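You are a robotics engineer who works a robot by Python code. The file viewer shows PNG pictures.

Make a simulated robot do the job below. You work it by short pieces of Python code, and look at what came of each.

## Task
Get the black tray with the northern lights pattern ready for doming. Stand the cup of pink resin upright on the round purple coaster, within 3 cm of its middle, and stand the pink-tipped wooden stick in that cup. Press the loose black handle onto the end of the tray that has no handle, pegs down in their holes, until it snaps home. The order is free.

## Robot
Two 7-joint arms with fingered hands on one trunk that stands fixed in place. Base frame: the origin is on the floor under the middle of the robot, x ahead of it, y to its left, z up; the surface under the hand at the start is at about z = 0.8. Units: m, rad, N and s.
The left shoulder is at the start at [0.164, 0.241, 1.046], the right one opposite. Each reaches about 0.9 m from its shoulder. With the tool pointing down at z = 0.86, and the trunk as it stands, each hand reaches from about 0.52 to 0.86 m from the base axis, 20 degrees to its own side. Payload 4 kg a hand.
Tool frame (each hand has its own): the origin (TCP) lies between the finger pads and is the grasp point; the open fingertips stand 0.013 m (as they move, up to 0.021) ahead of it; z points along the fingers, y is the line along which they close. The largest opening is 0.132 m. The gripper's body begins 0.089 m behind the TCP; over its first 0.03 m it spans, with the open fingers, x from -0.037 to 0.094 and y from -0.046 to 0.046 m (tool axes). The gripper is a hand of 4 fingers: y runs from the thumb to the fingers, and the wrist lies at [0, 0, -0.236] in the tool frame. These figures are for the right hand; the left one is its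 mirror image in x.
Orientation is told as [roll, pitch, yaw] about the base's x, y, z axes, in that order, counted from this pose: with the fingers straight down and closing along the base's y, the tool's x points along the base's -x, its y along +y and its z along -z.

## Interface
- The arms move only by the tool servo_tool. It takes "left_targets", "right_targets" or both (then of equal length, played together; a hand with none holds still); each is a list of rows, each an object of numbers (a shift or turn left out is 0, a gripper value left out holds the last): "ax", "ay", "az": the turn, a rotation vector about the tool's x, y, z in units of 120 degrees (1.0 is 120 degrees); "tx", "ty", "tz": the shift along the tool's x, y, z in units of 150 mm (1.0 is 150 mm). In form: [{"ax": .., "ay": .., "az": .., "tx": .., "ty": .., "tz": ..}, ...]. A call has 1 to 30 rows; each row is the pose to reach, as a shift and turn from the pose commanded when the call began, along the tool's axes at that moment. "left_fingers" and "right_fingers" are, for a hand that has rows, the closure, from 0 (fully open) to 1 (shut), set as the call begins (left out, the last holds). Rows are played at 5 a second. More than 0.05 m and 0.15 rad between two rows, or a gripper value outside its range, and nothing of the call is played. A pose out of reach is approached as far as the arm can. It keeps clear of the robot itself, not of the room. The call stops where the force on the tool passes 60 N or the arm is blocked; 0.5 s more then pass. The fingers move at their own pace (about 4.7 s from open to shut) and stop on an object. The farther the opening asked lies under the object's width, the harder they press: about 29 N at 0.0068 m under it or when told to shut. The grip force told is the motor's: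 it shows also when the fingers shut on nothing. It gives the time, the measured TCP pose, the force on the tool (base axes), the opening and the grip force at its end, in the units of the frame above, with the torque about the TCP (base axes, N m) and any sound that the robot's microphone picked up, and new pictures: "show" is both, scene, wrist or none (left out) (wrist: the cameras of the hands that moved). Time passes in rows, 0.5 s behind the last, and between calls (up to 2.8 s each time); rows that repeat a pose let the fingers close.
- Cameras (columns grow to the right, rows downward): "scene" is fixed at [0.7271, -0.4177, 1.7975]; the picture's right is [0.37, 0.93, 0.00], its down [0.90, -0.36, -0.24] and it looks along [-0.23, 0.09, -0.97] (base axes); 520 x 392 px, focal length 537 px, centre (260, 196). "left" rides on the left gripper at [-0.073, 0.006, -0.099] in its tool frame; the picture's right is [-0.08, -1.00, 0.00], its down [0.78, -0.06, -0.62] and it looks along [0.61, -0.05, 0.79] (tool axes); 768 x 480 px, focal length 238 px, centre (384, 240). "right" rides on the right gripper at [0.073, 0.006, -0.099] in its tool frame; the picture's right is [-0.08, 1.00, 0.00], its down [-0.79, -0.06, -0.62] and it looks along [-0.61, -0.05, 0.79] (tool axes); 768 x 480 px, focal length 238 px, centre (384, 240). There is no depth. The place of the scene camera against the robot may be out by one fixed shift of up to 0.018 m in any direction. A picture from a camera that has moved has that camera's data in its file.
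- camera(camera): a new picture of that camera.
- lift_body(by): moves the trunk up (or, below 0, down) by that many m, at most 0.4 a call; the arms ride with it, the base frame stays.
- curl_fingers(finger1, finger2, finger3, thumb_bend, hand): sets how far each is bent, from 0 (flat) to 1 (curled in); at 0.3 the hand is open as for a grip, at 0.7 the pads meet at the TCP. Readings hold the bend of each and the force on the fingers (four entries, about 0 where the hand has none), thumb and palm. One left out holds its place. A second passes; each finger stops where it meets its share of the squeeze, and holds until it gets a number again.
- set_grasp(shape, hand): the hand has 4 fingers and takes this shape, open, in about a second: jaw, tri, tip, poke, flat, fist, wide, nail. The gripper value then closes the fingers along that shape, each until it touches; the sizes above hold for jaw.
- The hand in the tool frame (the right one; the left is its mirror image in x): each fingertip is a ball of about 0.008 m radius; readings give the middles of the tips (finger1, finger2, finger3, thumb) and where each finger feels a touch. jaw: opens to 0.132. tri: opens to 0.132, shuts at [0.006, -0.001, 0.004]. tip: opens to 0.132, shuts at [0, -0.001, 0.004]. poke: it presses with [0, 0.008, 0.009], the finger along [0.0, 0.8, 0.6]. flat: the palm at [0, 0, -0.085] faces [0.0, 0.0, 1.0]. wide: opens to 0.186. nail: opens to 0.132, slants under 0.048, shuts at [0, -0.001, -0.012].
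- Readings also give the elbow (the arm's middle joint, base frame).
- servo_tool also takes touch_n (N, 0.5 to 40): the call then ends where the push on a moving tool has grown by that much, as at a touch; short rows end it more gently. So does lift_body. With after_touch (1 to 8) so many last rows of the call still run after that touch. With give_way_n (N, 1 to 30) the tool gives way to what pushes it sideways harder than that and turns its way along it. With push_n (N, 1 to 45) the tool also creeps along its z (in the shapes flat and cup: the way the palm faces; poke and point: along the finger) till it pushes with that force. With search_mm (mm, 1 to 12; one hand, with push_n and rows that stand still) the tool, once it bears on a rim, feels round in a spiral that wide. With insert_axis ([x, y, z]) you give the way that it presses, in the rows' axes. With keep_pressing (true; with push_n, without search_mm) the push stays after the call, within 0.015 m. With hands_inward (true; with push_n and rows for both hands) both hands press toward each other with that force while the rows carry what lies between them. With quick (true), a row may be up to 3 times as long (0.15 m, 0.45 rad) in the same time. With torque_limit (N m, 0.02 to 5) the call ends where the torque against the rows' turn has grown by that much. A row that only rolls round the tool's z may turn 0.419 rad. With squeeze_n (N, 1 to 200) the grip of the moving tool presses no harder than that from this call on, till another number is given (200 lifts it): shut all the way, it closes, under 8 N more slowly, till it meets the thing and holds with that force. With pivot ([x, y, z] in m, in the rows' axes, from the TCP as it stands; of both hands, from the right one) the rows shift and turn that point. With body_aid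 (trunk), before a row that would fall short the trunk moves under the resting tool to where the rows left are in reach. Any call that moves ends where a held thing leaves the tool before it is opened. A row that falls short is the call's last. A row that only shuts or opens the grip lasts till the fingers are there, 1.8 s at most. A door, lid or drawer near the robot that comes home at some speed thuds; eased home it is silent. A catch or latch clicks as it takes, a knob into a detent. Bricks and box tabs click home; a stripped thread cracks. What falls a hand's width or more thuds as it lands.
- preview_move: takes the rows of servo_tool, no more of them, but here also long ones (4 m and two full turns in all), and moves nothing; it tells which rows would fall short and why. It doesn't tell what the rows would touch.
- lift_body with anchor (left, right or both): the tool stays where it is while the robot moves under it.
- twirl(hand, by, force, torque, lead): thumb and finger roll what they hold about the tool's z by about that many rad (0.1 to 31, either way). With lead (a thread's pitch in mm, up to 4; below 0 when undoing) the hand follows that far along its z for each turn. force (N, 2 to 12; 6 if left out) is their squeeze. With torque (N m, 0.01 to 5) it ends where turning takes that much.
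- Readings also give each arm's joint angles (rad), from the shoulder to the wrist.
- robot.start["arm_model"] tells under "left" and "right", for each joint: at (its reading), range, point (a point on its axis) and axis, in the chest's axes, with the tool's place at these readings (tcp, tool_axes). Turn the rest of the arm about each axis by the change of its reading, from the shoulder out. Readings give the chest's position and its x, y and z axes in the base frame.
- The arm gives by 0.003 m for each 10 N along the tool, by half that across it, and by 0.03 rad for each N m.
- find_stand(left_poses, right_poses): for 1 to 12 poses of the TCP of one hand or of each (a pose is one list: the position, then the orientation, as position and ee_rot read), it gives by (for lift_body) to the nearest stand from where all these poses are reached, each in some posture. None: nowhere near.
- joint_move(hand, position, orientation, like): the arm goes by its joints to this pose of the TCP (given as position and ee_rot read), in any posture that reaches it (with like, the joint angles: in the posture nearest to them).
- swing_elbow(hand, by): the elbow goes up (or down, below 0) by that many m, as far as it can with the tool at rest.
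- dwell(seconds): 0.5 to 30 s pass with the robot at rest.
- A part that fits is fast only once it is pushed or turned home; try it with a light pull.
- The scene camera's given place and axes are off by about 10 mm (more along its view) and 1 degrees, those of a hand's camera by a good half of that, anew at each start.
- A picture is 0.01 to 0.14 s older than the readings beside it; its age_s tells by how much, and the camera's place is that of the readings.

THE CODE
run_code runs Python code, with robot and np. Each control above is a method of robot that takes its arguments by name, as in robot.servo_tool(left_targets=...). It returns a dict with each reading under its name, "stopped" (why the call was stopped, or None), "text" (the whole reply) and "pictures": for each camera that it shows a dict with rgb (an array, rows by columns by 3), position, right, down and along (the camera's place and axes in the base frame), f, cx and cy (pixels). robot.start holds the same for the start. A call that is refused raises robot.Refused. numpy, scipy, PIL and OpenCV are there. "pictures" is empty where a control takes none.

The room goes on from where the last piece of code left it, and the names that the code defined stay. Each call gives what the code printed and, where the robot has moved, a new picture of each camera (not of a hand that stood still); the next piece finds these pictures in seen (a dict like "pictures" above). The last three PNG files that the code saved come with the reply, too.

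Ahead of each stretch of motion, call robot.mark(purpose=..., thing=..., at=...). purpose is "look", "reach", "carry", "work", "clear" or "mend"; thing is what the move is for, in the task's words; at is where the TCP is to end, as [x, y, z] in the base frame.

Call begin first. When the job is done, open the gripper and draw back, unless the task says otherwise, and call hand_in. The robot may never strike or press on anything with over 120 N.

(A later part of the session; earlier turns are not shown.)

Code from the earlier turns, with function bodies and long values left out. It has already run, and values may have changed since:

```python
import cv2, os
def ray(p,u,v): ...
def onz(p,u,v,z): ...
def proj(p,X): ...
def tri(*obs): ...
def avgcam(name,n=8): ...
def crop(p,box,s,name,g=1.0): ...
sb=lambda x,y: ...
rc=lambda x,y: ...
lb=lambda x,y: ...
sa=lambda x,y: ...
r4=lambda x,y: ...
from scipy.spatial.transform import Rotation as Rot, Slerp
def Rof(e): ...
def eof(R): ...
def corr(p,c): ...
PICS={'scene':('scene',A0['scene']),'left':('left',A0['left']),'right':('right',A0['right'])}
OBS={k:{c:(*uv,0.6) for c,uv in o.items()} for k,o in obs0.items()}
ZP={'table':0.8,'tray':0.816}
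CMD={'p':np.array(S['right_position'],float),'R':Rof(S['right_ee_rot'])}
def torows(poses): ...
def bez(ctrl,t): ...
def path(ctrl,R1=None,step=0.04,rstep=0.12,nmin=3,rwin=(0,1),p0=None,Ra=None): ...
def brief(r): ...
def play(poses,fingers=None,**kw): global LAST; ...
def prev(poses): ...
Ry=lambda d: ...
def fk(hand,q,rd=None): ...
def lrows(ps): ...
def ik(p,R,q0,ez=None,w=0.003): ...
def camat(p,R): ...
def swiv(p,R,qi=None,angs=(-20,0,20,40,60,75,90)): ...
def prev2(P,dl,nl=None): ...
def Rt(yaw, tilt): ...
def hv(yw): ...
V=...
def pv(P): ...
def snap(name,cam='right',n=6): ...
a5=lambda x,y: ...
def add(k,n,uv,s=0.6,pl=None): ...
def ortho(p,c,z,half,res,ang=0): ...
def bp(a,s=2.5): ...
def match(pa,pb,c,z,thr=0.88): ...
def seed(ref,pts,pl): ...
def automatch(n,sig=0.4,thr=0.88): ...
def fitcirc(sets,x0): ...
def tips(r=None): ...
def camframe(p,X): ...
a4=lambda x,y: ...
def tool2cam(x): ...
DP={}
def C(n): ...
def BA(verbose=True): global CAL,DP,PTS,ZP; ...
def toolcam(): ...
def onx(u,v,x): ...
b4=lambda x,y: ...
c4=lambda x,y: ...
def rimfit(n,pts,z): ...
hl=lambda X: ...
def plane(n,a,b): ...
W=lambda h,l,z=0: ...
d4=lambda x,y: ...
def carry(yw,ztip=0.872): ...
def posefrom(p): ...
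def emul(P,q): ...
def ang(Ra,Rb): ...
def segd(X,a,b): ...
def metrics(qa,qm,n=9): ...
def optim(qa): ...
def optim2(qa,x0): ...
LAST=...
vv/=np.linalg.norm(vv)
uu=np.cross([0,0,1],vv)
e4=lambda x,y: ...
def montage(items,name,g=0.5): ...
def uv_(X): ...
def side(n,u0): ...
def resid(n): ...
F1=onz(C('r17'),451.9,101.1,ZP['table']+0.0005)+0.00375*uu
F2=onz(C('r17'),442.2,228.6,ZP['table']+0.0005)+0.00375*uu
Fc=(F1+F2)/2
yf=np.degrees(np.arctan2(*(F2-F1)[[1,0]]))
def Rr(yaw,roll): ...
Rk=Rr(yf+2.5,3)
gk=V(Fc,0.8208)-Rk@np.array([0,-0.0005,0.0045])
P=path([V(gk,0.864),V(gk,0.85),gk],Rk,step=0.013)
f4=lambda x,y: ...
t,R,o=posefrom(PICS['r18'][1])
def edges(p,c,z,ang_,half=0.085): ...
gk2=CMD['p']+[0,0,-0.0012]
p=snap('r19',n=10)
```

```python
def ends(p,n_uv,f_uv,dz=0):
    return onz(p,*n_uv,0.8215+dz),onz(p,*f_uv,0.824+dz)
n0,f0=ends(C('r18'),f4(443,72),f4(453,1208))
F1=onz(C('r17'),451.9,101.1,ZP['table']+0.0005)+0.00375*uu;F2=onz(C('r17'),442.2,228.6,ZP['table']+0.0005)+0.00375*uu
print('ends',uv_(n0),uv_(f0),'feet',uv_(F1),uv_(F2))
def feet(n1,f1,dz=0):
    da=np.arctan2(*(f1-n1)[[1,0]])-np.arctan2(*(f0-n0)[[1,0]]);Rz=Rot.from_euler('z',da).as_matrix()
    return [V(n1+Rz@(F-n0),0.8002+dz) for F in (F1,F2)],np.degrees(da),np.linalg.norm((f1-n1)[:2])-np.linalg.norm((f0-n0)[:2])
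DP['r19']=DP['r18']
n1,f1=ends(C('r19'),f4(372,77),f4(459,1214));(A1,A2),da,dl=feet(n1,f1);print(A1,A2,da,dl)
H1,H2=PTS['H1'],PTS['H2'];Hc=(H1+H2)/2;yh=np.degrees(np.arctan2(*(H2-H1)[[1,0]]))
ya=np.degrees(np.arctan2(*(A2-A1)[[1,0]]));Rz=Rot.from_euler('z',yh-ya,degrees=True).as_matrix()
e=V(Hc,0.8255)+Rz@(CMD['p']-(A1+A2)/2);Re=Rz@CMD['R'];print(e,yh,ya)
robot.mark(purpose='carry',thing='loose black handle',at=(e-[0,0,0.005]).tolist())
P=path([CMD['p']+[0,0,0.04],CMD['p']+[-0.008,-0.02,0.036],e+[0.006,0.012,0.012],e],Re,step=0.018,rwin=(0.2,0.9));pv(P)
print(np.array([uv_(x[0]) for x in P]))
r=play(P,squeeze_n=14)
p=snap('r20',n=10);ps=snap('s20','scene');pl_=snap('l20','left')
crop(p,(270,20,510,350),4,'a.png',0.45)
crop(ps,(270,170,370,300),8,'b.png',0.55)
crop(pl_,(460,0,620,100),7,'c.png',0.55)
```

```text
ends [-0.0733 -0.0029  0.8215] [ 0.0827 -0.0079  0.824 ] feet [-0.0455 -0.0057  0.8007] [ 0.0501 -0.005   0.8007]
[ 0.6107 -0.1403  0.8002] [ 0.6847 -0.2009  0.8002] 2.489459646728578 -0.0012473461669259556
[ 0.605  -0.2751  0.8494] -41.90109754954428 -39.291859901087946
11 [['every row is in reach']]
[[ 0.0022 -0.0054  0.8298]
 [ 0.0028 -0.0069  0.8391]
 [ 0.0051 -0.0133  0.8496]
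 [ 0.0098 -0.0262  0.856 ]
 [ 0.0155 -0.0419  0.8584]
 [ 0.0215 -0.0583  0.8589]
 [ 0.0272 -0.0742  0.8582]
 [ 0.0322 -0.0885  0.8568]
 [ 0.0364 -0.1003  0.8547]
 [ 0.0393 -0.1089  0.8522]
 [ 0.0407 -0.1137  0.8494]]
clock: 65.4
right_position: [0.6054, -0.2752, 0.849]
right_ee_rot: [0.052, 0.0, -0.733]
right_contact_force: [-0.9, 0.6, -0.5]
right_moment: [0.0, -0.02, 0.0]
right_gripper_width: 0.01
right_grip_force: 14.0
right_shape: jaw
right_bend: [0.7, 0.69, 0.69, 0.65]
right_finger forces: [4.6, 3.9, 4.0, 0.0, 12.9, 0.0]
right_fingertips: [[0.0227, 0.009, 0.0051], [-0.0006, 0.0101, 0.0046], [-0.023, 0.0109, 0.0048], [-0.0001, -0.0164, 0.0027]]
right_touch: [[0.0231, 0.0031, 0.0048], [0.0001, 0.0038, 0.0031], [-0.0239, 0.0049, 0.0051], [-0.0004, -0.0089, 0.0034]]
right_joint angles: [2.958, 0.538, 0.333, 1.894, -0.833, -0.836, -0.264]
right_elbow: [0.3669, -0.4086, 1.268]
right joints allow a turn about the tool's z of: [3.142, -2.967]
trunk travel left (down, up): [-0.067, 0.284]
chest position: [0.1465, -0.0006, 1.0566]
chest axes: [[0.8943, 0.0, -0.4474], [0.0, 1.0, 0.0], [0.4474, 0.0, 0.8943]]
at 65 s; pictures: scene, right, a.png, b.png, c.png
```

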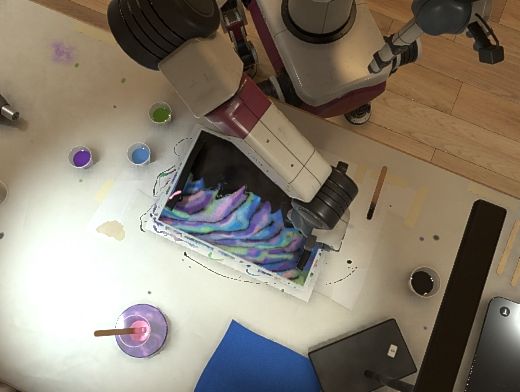

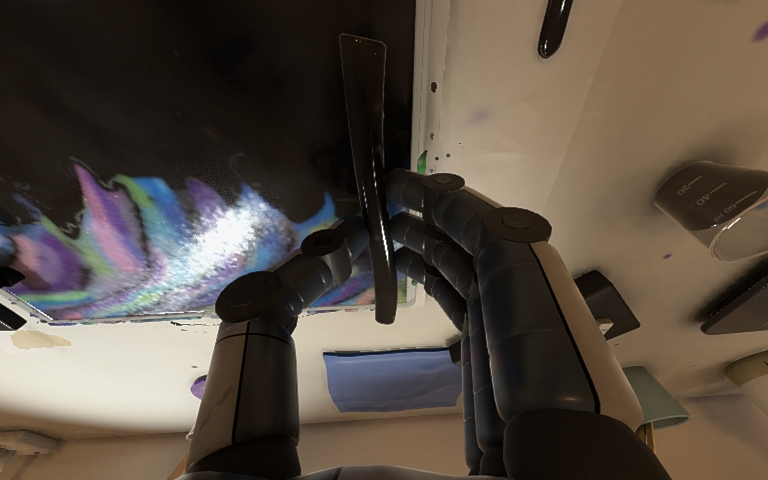

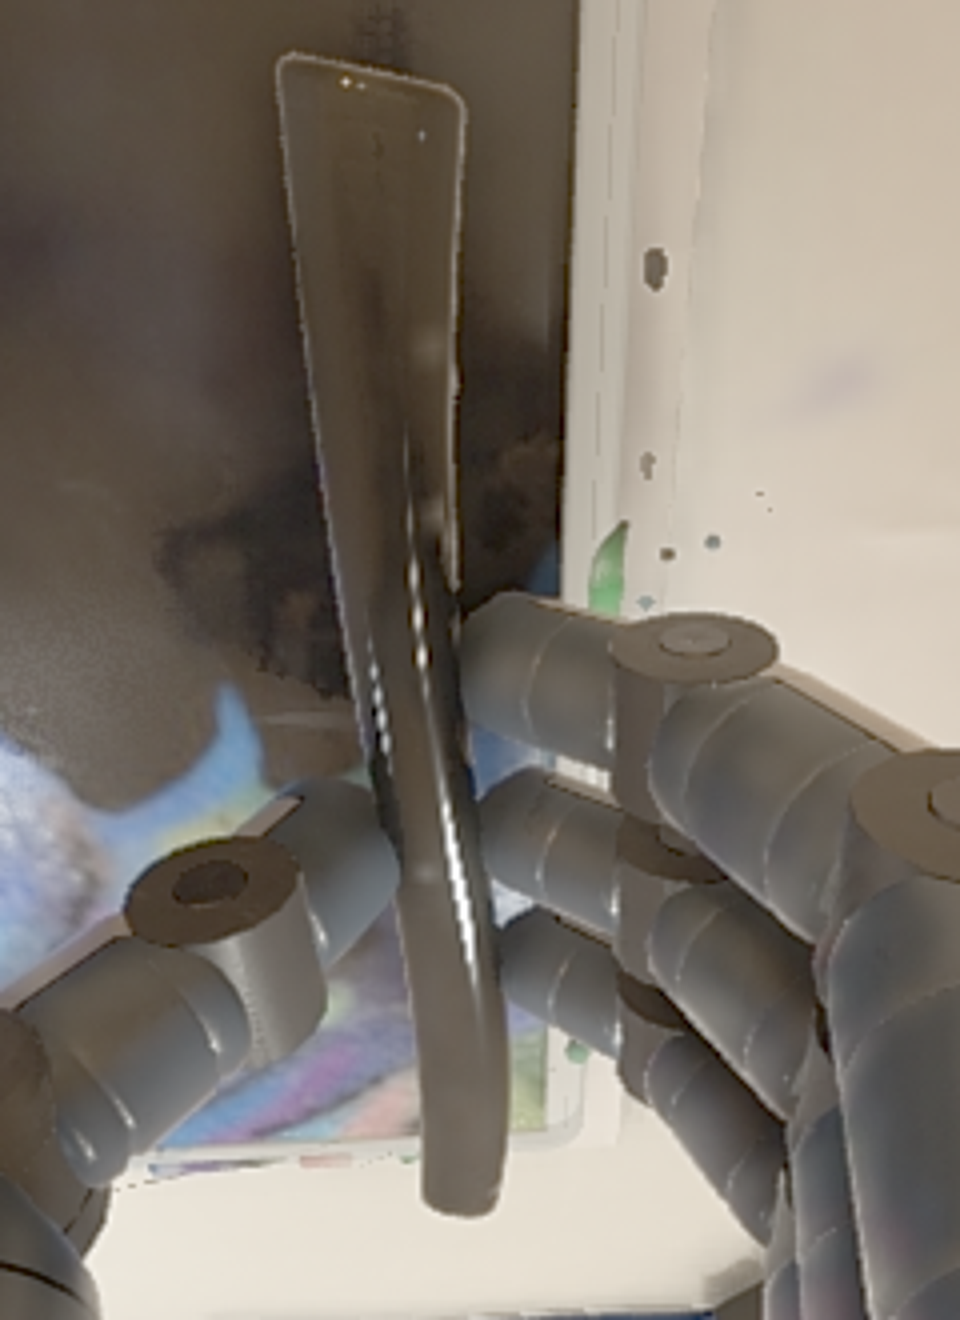

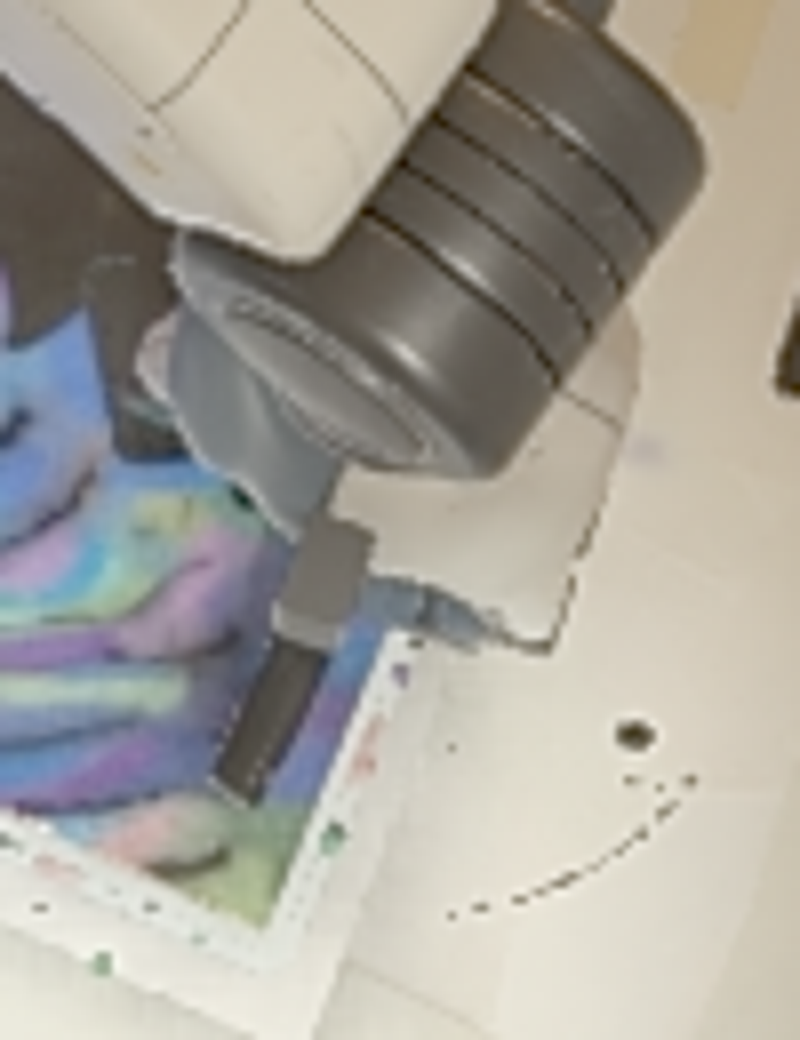

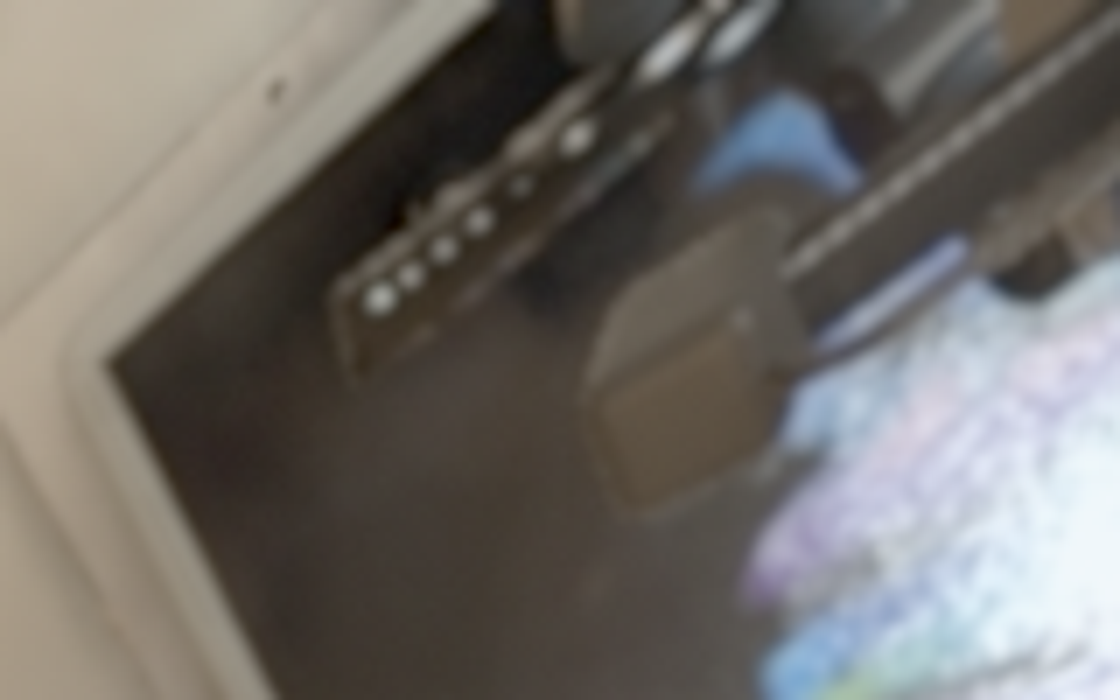

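```python
add('spk','r20',f4(713,542),0.4);add('pd','r20',(762,32),1.0);add('C4','r20',f4(546,1134),0.7);add('pd2','r20',(667,256.5),0.7)
add('m1','r20',f4(655,268),0.5);add('m1','r17',e4(321,613),0.5);add('m1','r18',(230,190.5),0.7)
add('m2','r20',f4(667,554),0.4);add('m2','r17',e4(378,798),0.4)
BA(False);automatch('r20',thr=0.9);BA(False)
rr=resid('r20')
for k in rr:
    if np.linalg.norm(rr[k])>1.0: print('drop',k,rr[k]);del OBS[k]['r20']
BA();print(DP['r20'])
n0,f0=ends(C('r18'),f4(443,72),f4(453,1208))
F1=onz(C('r17'),451.9,101.1,ZP['table']+0.0005)+0.00375*uu;F2=onz(C('r17'),442.2,228.6,ZP['table']+0.0005)+0.00375*uu
dz=PICS['r20'][1]['position'][2]-PICS['r19'][1]['position'][2]
n1,f1=ends(C('r20'),f4(372,75),f4(461,1216),dz);(A1,A2),da,dl=feet(n1,f1,dz)
H1,H2=PTS['H1'],PTS['H2']
print(dz,dl,'ends0',uv_(n0),uv_(f0),uv_(F1),uv_(F2));print('feet',uv_(A1),uv_(A2),'holes',uv_(H1),uv_(H2))
print(posefrom(PICS['r20'][1])[0],CMD['p'])
```

```text
r20 matches 20
drop C4 [ 0.1851 -1.2301]
drop pd [1.4031 0.1631]
{'scene': array([-0.0114,  0.0031, -0.0167, -0.0051, -0.0051, -0.0058]), 'left': array([ 0.004 ,  0.0007, -0.0038,  0.0075, -0.0121,  0.003 ]), 'right': array([ 0.0006, -0.0005,  0.0034, -0.0056, -0.008 ,  0.0026])} {'table': np.float64(0.8001600121429264), 'tray': np.float64(0.815431968471087)} sd right [0.0004 0.0004 0.0006 0.0017 0.0016 0.0015 0.0006 0.0006] {'tips': 0.88, 'scene': 0.31, 'left': 0.62, 'right': 0.34, 'r1': 0.4, 'r2': 0.36, 'r3': 0.38, 'r6': 0.29, 'r10': 0.6, 'r17': 0.22, 'r18': 0.5, 'r20': 0.34}
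[-0.0001 -0.0003 -0.0008  0.0004  0.0011  0.0008]
0.023600000000000065 0.0011979406120877778 ends0 [-0.0731 -0.003   0.8215] [ 0.0829 -0.008   0.824 ] [-0.0454 -0.0057  0.8007] [ 0.0503 -0.005   0.8007]
feet [-0.0077 -0.1178  0.8238] [ 0.088  -0.1173  0.8238] holes [-0.0069 -0.1164  0.8214] [ 0.0886 -0.1159  0.8214]
[ 0.6046 -0.2756  0.849 ] [ 0.605  -0.2751  0.8494]
at 65 s; pictures: none, as the robot has not moved
```

```python
b=CMD['p']+0.0007*vv+0.0015*uu
robot.mark(purpose='work',thing='loose black handle',at=(b-[0,0,0.009]).tolist())
r=play([(b-[0,0,d/1000],CMD['R']) for d in [0.3,1.3,2.4,3.5,4.6,5.7,6.8,7.9,9,10]],touch_n=3)
```

```text
clock: 67.8
right_position: [0.6056, -0.2747, 0.8395]
right_ee_rot: [0.052, 0.0, -0.733]
right_contact_force: [-0.6, 0.2, 0.8]
right_moment: [0.02, 0.02, -0.01]
right_gripper_width: 0.0101
right_grip_force: 14.0
right_shape: jaw
right_bend: [0.7, 0.69, 0.69, 0.65]
right_finger forces: [4.8, 3.9, 4.8, 0.0, 13.4, 0.0]
right_fingertips: [[0.0227, 0.009, 0.0051], [0.001, 0.0088, 0.0052], [-0.0231, 0.0101, 0.0055], [-0.0001, -0.0164, 0.0027]]
right_touch: [[0.023, 0.0032, 0.0046], [-0.0001, 0.0033, 0.0037], [-0.0219, 0.0048, 0.0052], [0.0006, -0.0097, 0.0026]]
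right_joint angles: [2.937, 0.531, 0.33, 1.888, -0.838, -0.817, -0.262]
right_elbow: [0.3704, -0.4071, 1.2638]
right joints allow a turn about the tool's z of: [3.316, -2.967]
trunk travel left (down, up): [-0.067, 0.284]
chest position: [0.1462, -0.0005, 1.0567]
chest axes: [[0.8945, 0.0, -0.447], [0.0, 1.0, -0.0001], [0.447, 0.0001, 0.8945]]
at 68 s; pictures: scene, right
```

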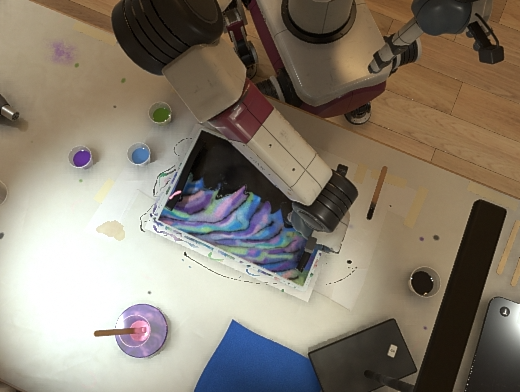

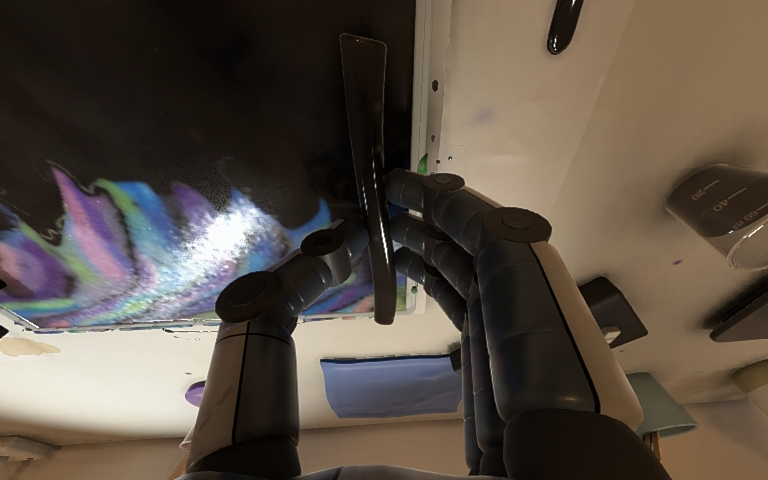

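```python
p=snap('r21',n=6)
b=CMD['p'].copy()
r=play([(b-[0,0,d/1000],CMD['R']) for d in np.arange(1,10)*0.8],touch_n=16,squeeze_n=22)
p=snap('r22',n=6)
montage([(PICS['r21'][1],(320,20,460,340),4),(PICS['r22'][1],(320,20,460,340),4)],'a.png',0.45)
```

```text
clock: 69.8
right_position: [0.6054, -0.274, 0.8376]
right_ee_rot: [0.052, -0.001, -0.731]
right_contact_force: [-0.8, -1.4, 13.1]
right_moment: [-0.04, 0.07, -0.02]
right_gripper_width: 0.0101
right_grip_force: 22.5
right_shape: jaw
right_bend: [0.7, 0.7, 0.69, 0.65]
right_finger forces: [7.7, 6.3, 7.7, 0.1, 24.1, 0.0]
right_fingertips: [[0.023, 0.0078, 0.0045], [-0.0003, 0.0086, 0.0042], [-0.023, 0.0105, 0.0043], [-0.0001, -0.0164, 0.0027]]
right_touch: [[0.0224, 0.0032, 0.004], [0.0002, 0.0029, 0.004], [-0.0235, 0.0047, 0.0047], [0.0001, -0.0102, 0.0028]]
right_joint angles: [2.929, 0.525, 0.328, 1.887, -0.84, -0.81, -0.26]
right_elbow: [0.3747, -0.4051, 1.2649]
right joints allow a turn about the tool's z of: [3.316, -2.967]
trunk travel left (down, up): [-0.067, 0.284]
chest position: [0.145, 0.0012, 1.0558]
chest axes: [[0.895, -0.0001, -0.446], [0.0, 1.0, -0.0003], [0.446, 0.0003, 0.895]]
heard: snap
at 70 s; pictures: scene, a.png
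```

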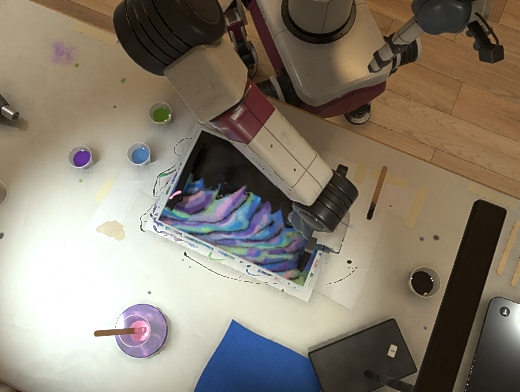

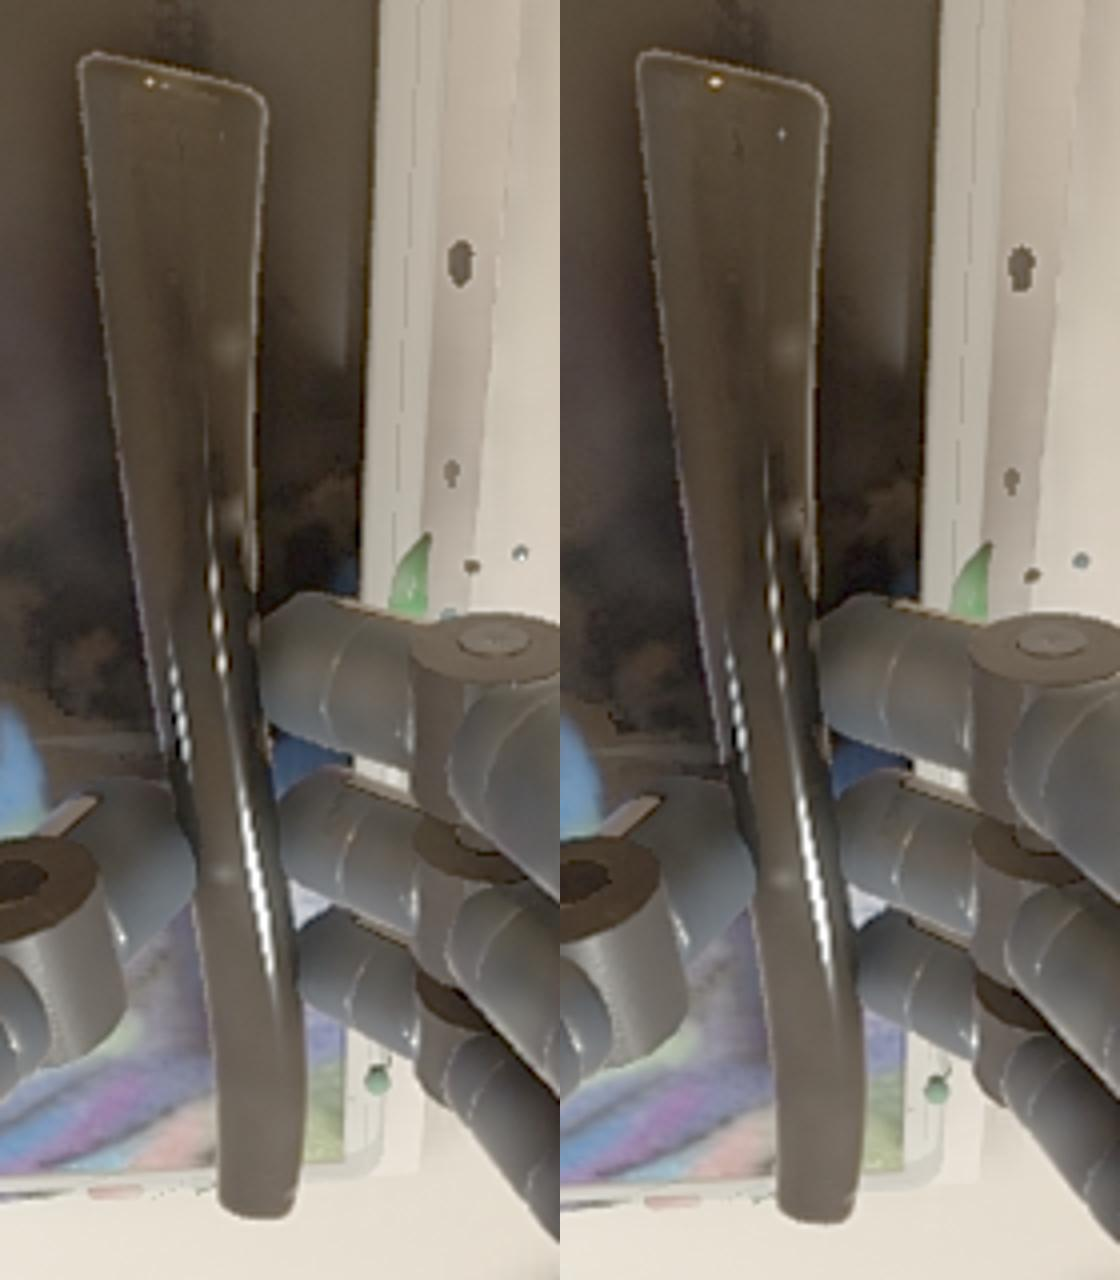

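```python
b=CMD['p'].copy()
robot.mark(purpose='work',thing='loose black handle',at=(b+[0,0,0.0072]).tolist())
r=play([(b+[0,0,d/1000],CMD['R']) for d in [2.5,4.8,6.2,7.2,7.2,7.2]])
```

```text
clock: 71.1
right_position: [0.6048, -0.2744, 0.8396]
right_ee_rot: [0.052, 0.002, -0.733]
right_contact_force: [0.6, -0.5, -2.2]
right_mean force: [-0.09, 0.07, -2.12]
right_moment: [-0.03, 0.03, -0.02]
right_gripper_width: 0.0092
right_grip_force: 21.7
right_shape: jaw
right_bend: [0.7, 0.7, 0.69, 0.66]
right_finger forces: [7.5, 5.4, 6.9, 0.0, 19.8, 0.0]
right_fingertips: [[0.023, 0.0078, 0.0045], [-0.0004, 0.0088, 0.0046], [-0.0235, 0.0096, 0.0052], [-0.0001, -0.0164, 0.0027]]
right_touch: [[0.023, 0.0032, 0.0035], [0.0002, 0.0031, 0.0035], [-0.0229, 0.0038, 0.0054], [-0.0003, -0.0112, 0.0043]]
right_joint angles: [2.937, 0.527, 0.328, 1.89, -0.836, -0.815, -0.262]
right_elbow: [0.3731, -0.4052, 1.266]
right joints allow a turn about the tool's z of: [3.316, -2.967]
trunk travel left (down, up): [-0.067, 0.284]
chest position: [0.1462, -0.001, 1.0568]
chest axes: [[0.8941, 0.0, -0.4478], [0.0, 1.0, 0.0001], [0.4478, -0.0001, 0.8941]]
at 71 s; pictures: scene
```

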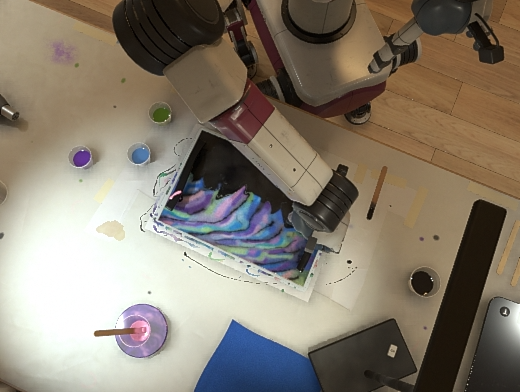

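```python
p=snap('r23',n=6)
def shift(a,b,box):
    x0,y0,x1,y1=box;A_=PICS[a][1]['rgb'].astype(np.float32);B_=PICS[b][1]['rgb'].astype(np.float32)
    up=lambda I:cv2.resize(I,None,fx=8,fy=8,interpolation=cv2.INTER_CUBIC)
    m=cv2.matchTemplate(up(B_[y0-5:y1+5,x0-5:x1+5]),up(A_[y0:y1,x0:x1]),cv2.TM_CCOEFF_NORMED);j,i=np.unravel_index(m.argmax(),m.shape);return (i-40)/8,(j-40)/8
for nm,box in [('tray green',(415,150,432,170)),('tray peak',(305,195,335,222)),('tray corner',(398,285,420,318)),('table speck',(444,153,456,165)),('black stick',(540,25,585,60)),('bar end',(336,28,392,55))]:
    print(nm,'pre-snap',shift('r22','r21',box),'pull',shift('r22','r23',box))
ret=np.array([0.56,-0.40,0.96])
P=path([CMD['p']+[0,0,0.07],ret],CMD['R'],step=0.03);pv(P)
for x in emul(P,np.array(LAST['right_joint angles'])): print(x[0].round(2),x[2].round(3))
```

```text
tray green pre-snap (np.float64(-0.125), np.float64(-2.25)) pull (np.float64(0.0), np.float64(-0.75))
tray peak pre-snap (np.float64(1.0), np.float64(-2.5)) pull (np.float64(0.875), np.float64(-1.0))
tray corner pre-snap (np.float64(0.125), np.float64(-2.375)) pull (np.float64(0.25), np.float64(-1.0))
table speck pre-snap (np.float64(-0.125), np.float64(-2.25)) pull (np.float64(-0.375), np.float64(-0.625))
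black stick pre-snap (np.float64(-2.125), np.float64(-0.875)) pull (np.float64(-2.0), np.float64(0.375))
bar end pre-snap (np.float64(-0.375), np.float64(0.25)) pull (np.float64(-0.625), np.float64(0.125))
9 [['every row is in reach']]
[ 2.95  0.53  0.34  1.88 -0.83 -0.84 -0.27] [ 0.369 -0.407  1.27 ]
[ 2.96  0.62  0.42  1.88 -0.91 -0.95 -0.22] [ 0.359 -0.432  1.259]
[ 2.96  0.74  0.53  1.88 -1.   -1.08 -0.18] [ 0.345 -0.461  1.243]
[ 2.96  0.85  0.62  1.88 -1.06 -1.22 -0.17] [ 0.328 -0.489  1.224]
[ 2.95  0.96  0.72  1.88 -1.12 -1.35 -0.18] [ 0.312 -0.513  1.202]
[ 2.95  1.05  0.78  1.87 -1.16 -1.45 -0.21] [ 0.297 -0.529  1.184]
[ 2.95  1.12  0.83  1.86 -1.19 -1.53 -0.24] [ 0.284 -0.541  1.17 ]
[ 2.95  1.17  0.87  1.85 -1.2  -1.59 -0.26] [ 0.275 -0.548  1.16 ]
[ 2.95  1.19  0.89  1.85 -1.22 -1.62 -0.28] [ 0.271 -0.552  1.154]
at 71 s; pictures: scene
```

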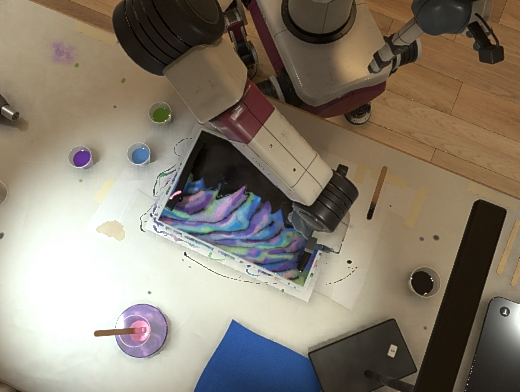

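```python
ret=np.array([0.565,-0.385,0.955])
robot.mark(purpose='clear',thing='loose black handle',at=ret.tolist())
r=play([(CMD['p'],CMD['R'])],0.78)
if r['right_gripper_width']>0.02:
    r=play(path([CMD['p']+[0,0,0.07],ret],CMD['R'],step=0.03),0.0)
p=snap('r24',n=8);ps=snap('s24','scene');pl_=snap('l24','left')
crop(ps,(0,0,520,392),3,'a.png',0.75)
crop(p,(0,0,768,300),2,'b.png',0.55)
crop(pl_,(440,0,740,250),4,'c.png',0.55)
```

```text
clock: 72.3
right_position: [0.606, -0.2732, 0.8397]
right_ee_rot: [0.052, 0.002, -0.733]
right_contact_force: [-0.1, 0.0, -0.5]
right_mean force: [-0.15, -0.16, -0.77]
right_moment: [0.0, -0.01, -0.02]
right_gripper_width: 0.0291
right_grip_force: 0.0
right_shape: jaw
right_bend: [0.62, 0.62, 0.62, 0.61]
right_finger forces: [0.1, 0.0, 0.1, 0.0, 0.0, 0.0]
right_fingertips: [[0.0231, 0.0223, 0.0053], [-0.0002, 0.0217, 0.0052], [-0.0234, 0.0215, 0.0053], [0.0003, -0.0246, 0.0042]]
right_joint angles: [2.937, 0.527, 0.328, 1.888, -0.836, -0.815, -0.262]
right_elbow: [0.3731, -0.4052, 1.266]
right joints allow a turn about the tool's z of: [3.316, -2.967]
trunk travel left (down, up): [-0.067, 0.284]
chest position: [0.146, -0.0009, 1.057]
chest axes: [[0.8944, 0.0, -0.4473], [0.0, 1.0, 0.0], [0.4473, 0.0, 0.8944]]
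clock: 74.6
right_position: [0.565, -0.3856, 0.9551]
right_ee_rot: [0.052, 0.002, -0.733]
right_contact_force: [0.3, 0.3, -0.2]
right_moment: [-0.01, 0.0, -0.01]
right_gripper_width: 0.1313
right_grip_force: 0.0
right_shape: jaw
right_bend: [0.3, 0.3, 0.3, 0.28]
right_finger forces: [0.1, 0.0, 0.0, 0.0, 0.0, 0.1]
right_fingertips: [[0.0233, 0.0739, 0.005], [0.0, 0.0741, 0.005], [-0.023, 0.0742, 0.0056], [0.0003, -0.0764, 0.0038]]
right_joint angles: [2.904, 1.164, 0.915, 1.854, -1.213, -1.593, -0.244]
right_elbow: [0.2791, -0.5485, 1.1593]
right joints allow a turn about the tool's z of: [3.142, -2.793]
trunk travel left (down, up): [-0.067, 0.284]
chest position: [0.1456, 0.0015, 1.059]
chest axes: [[0.8962, -0.0001, -0.4436], [0.0, 1.0, -0.0001], [0.4436, 0.0001, 0.8962]]
at 75 s; pictures: scene, right, a.png, b.png, c.png
```

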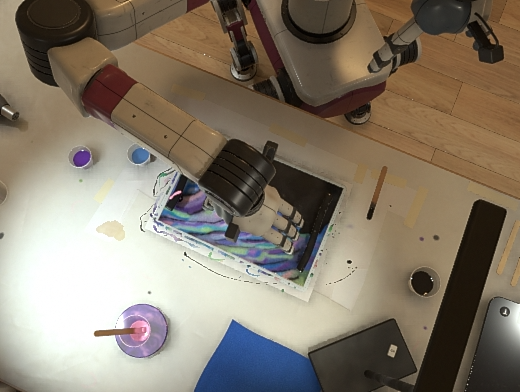

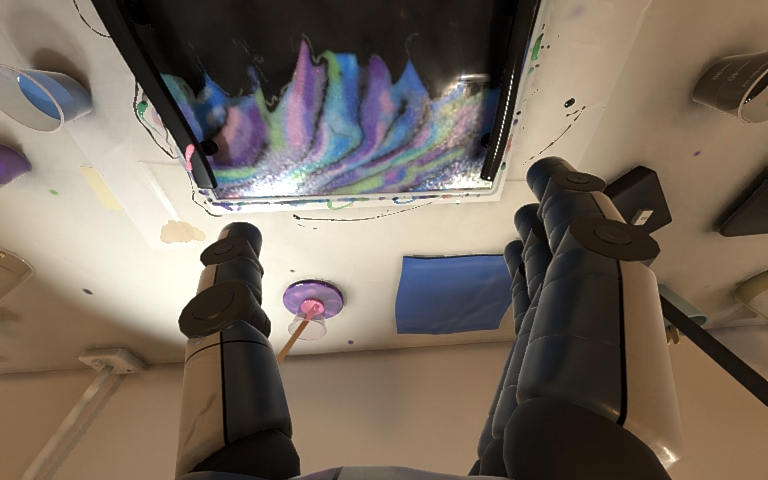

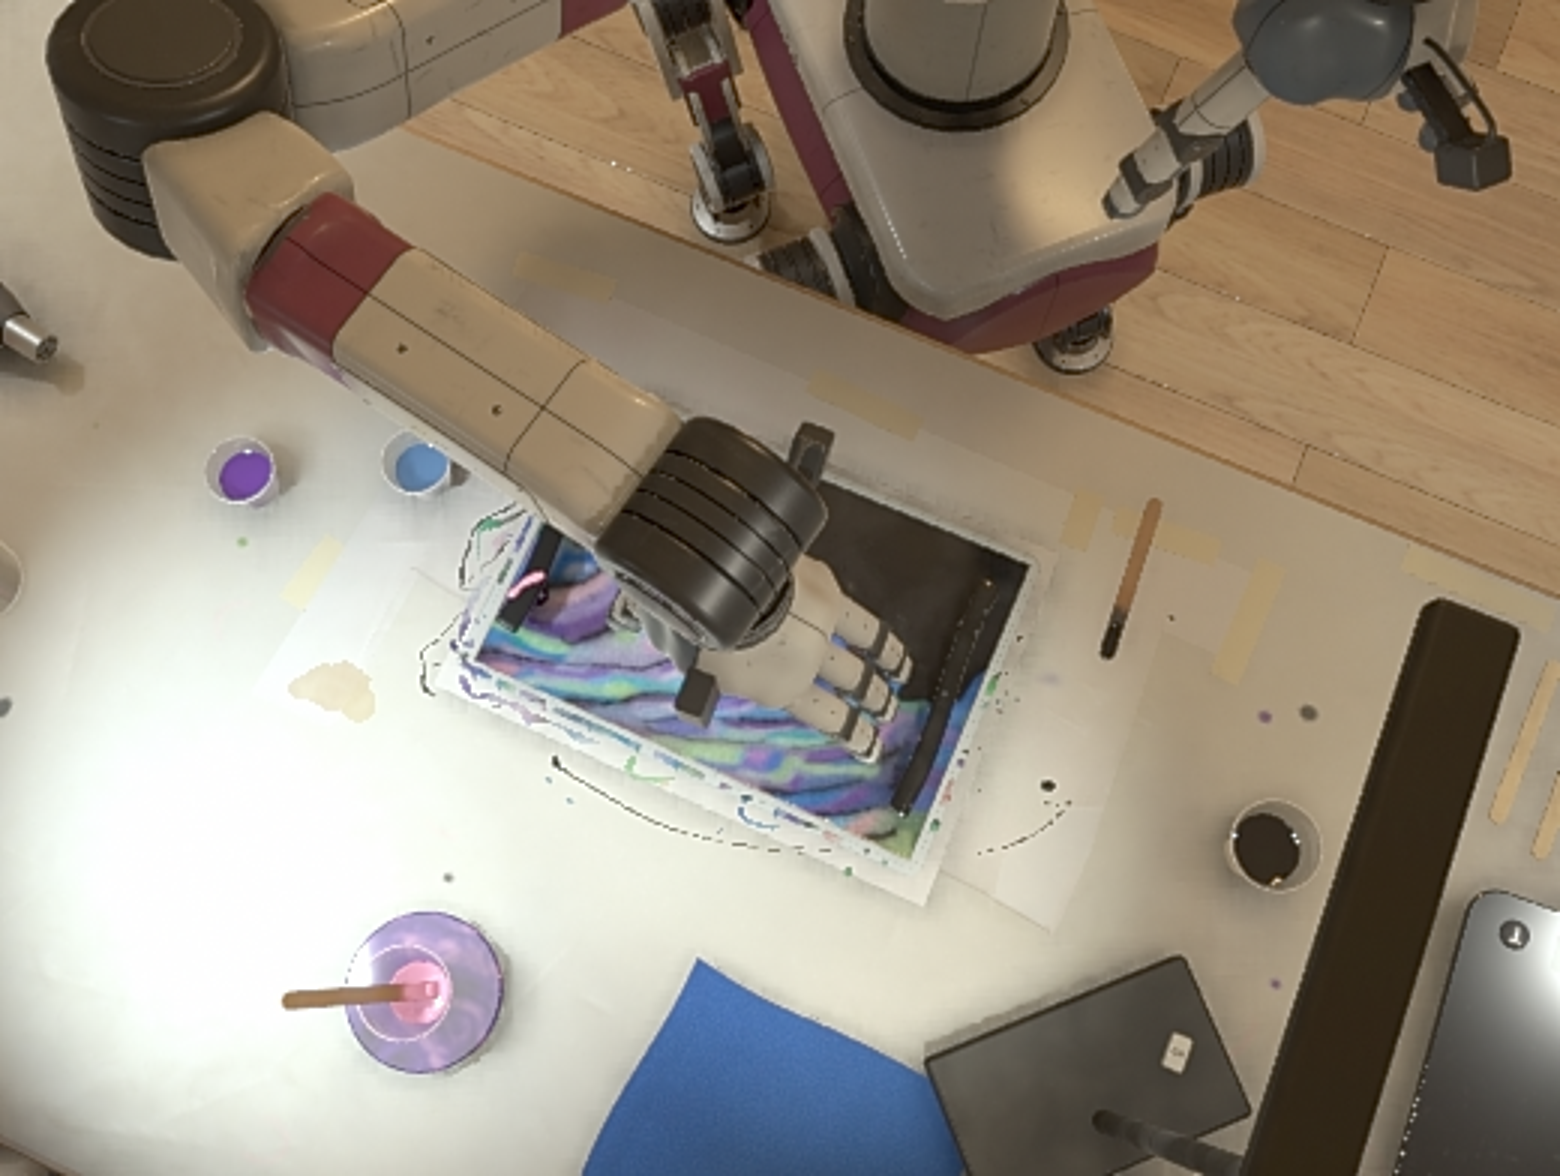

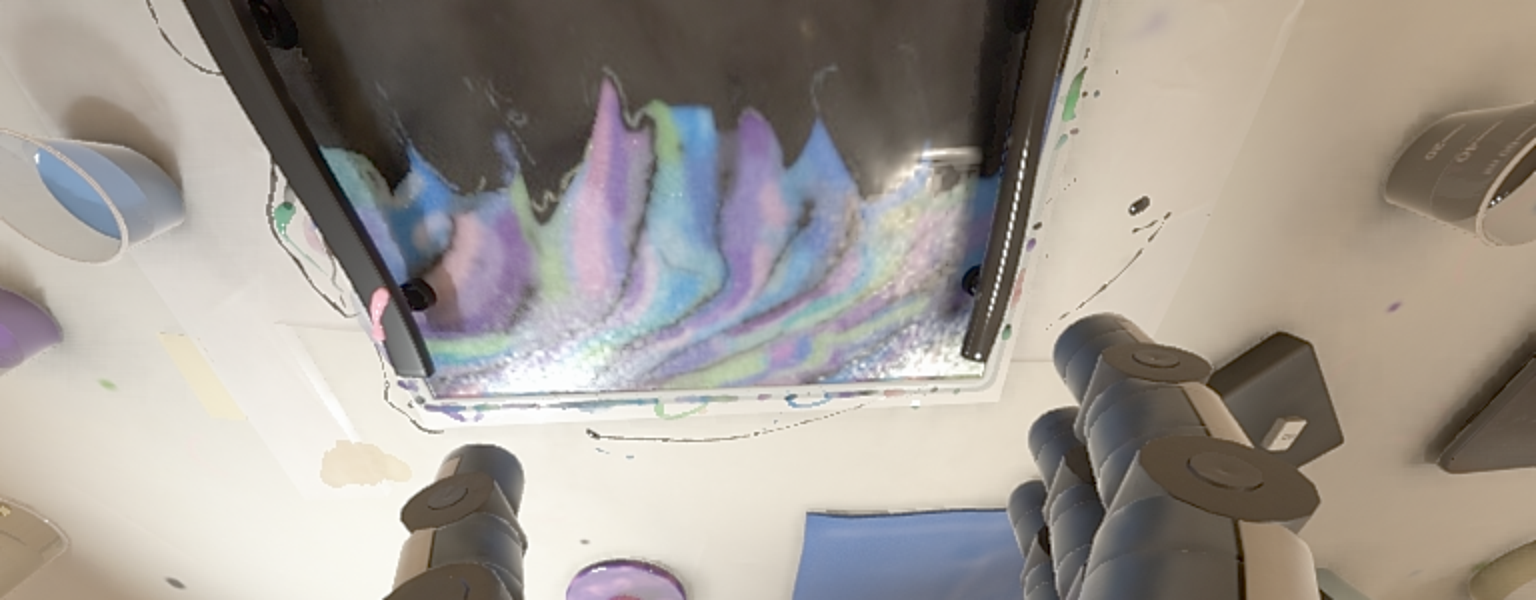

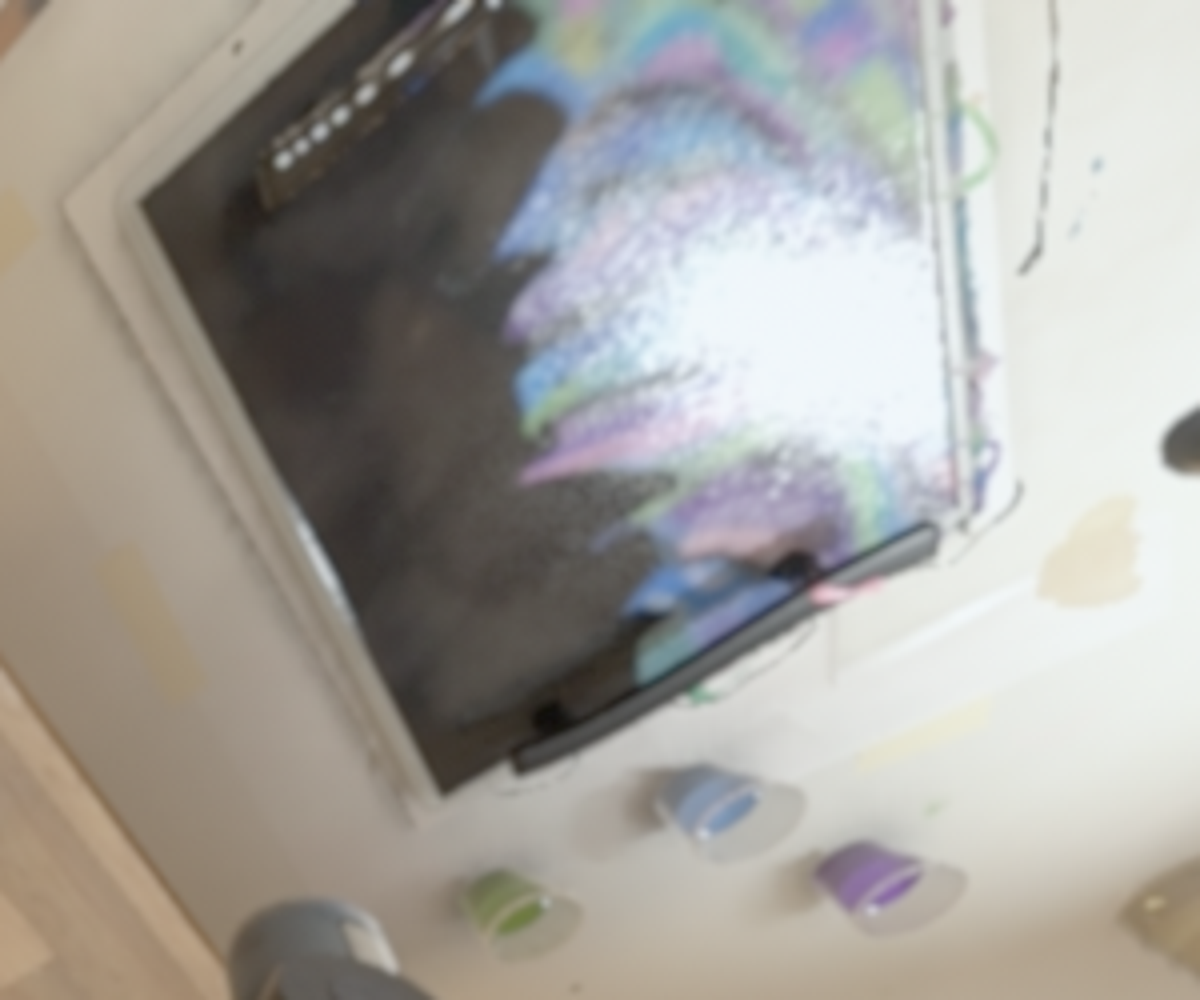

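```python
print('new',tri((C('r24'),974/2,360/2),(C('s24'),*sa(899,813))))
print('old',tri((C('r24'),413/2,377/2),(C('s24'),*sa(507,629))))
print('cup',onz(C('s24'),*sa(403,993),0.8548),'coaster',onz(C('s24'),*sa(424,992),0.806))
```

```text
new (array([ 0.6612, -0.3312,  0.838 ]), [4.791797302480362e-05, 4.791797302483483e-05])
old (array([ 0.4684, -0.5145,  0.84  ]), [0.00027659123030510514, 0.00027659123030507777])
cup [ 0.6544 -0.6389  0.8548] coaster [ 0.6547 -0.6374  0.806 ]
at 75 s; pictures: none, as the robot has not moved
```

Request:
hand_in()

```text
Handed in.
```

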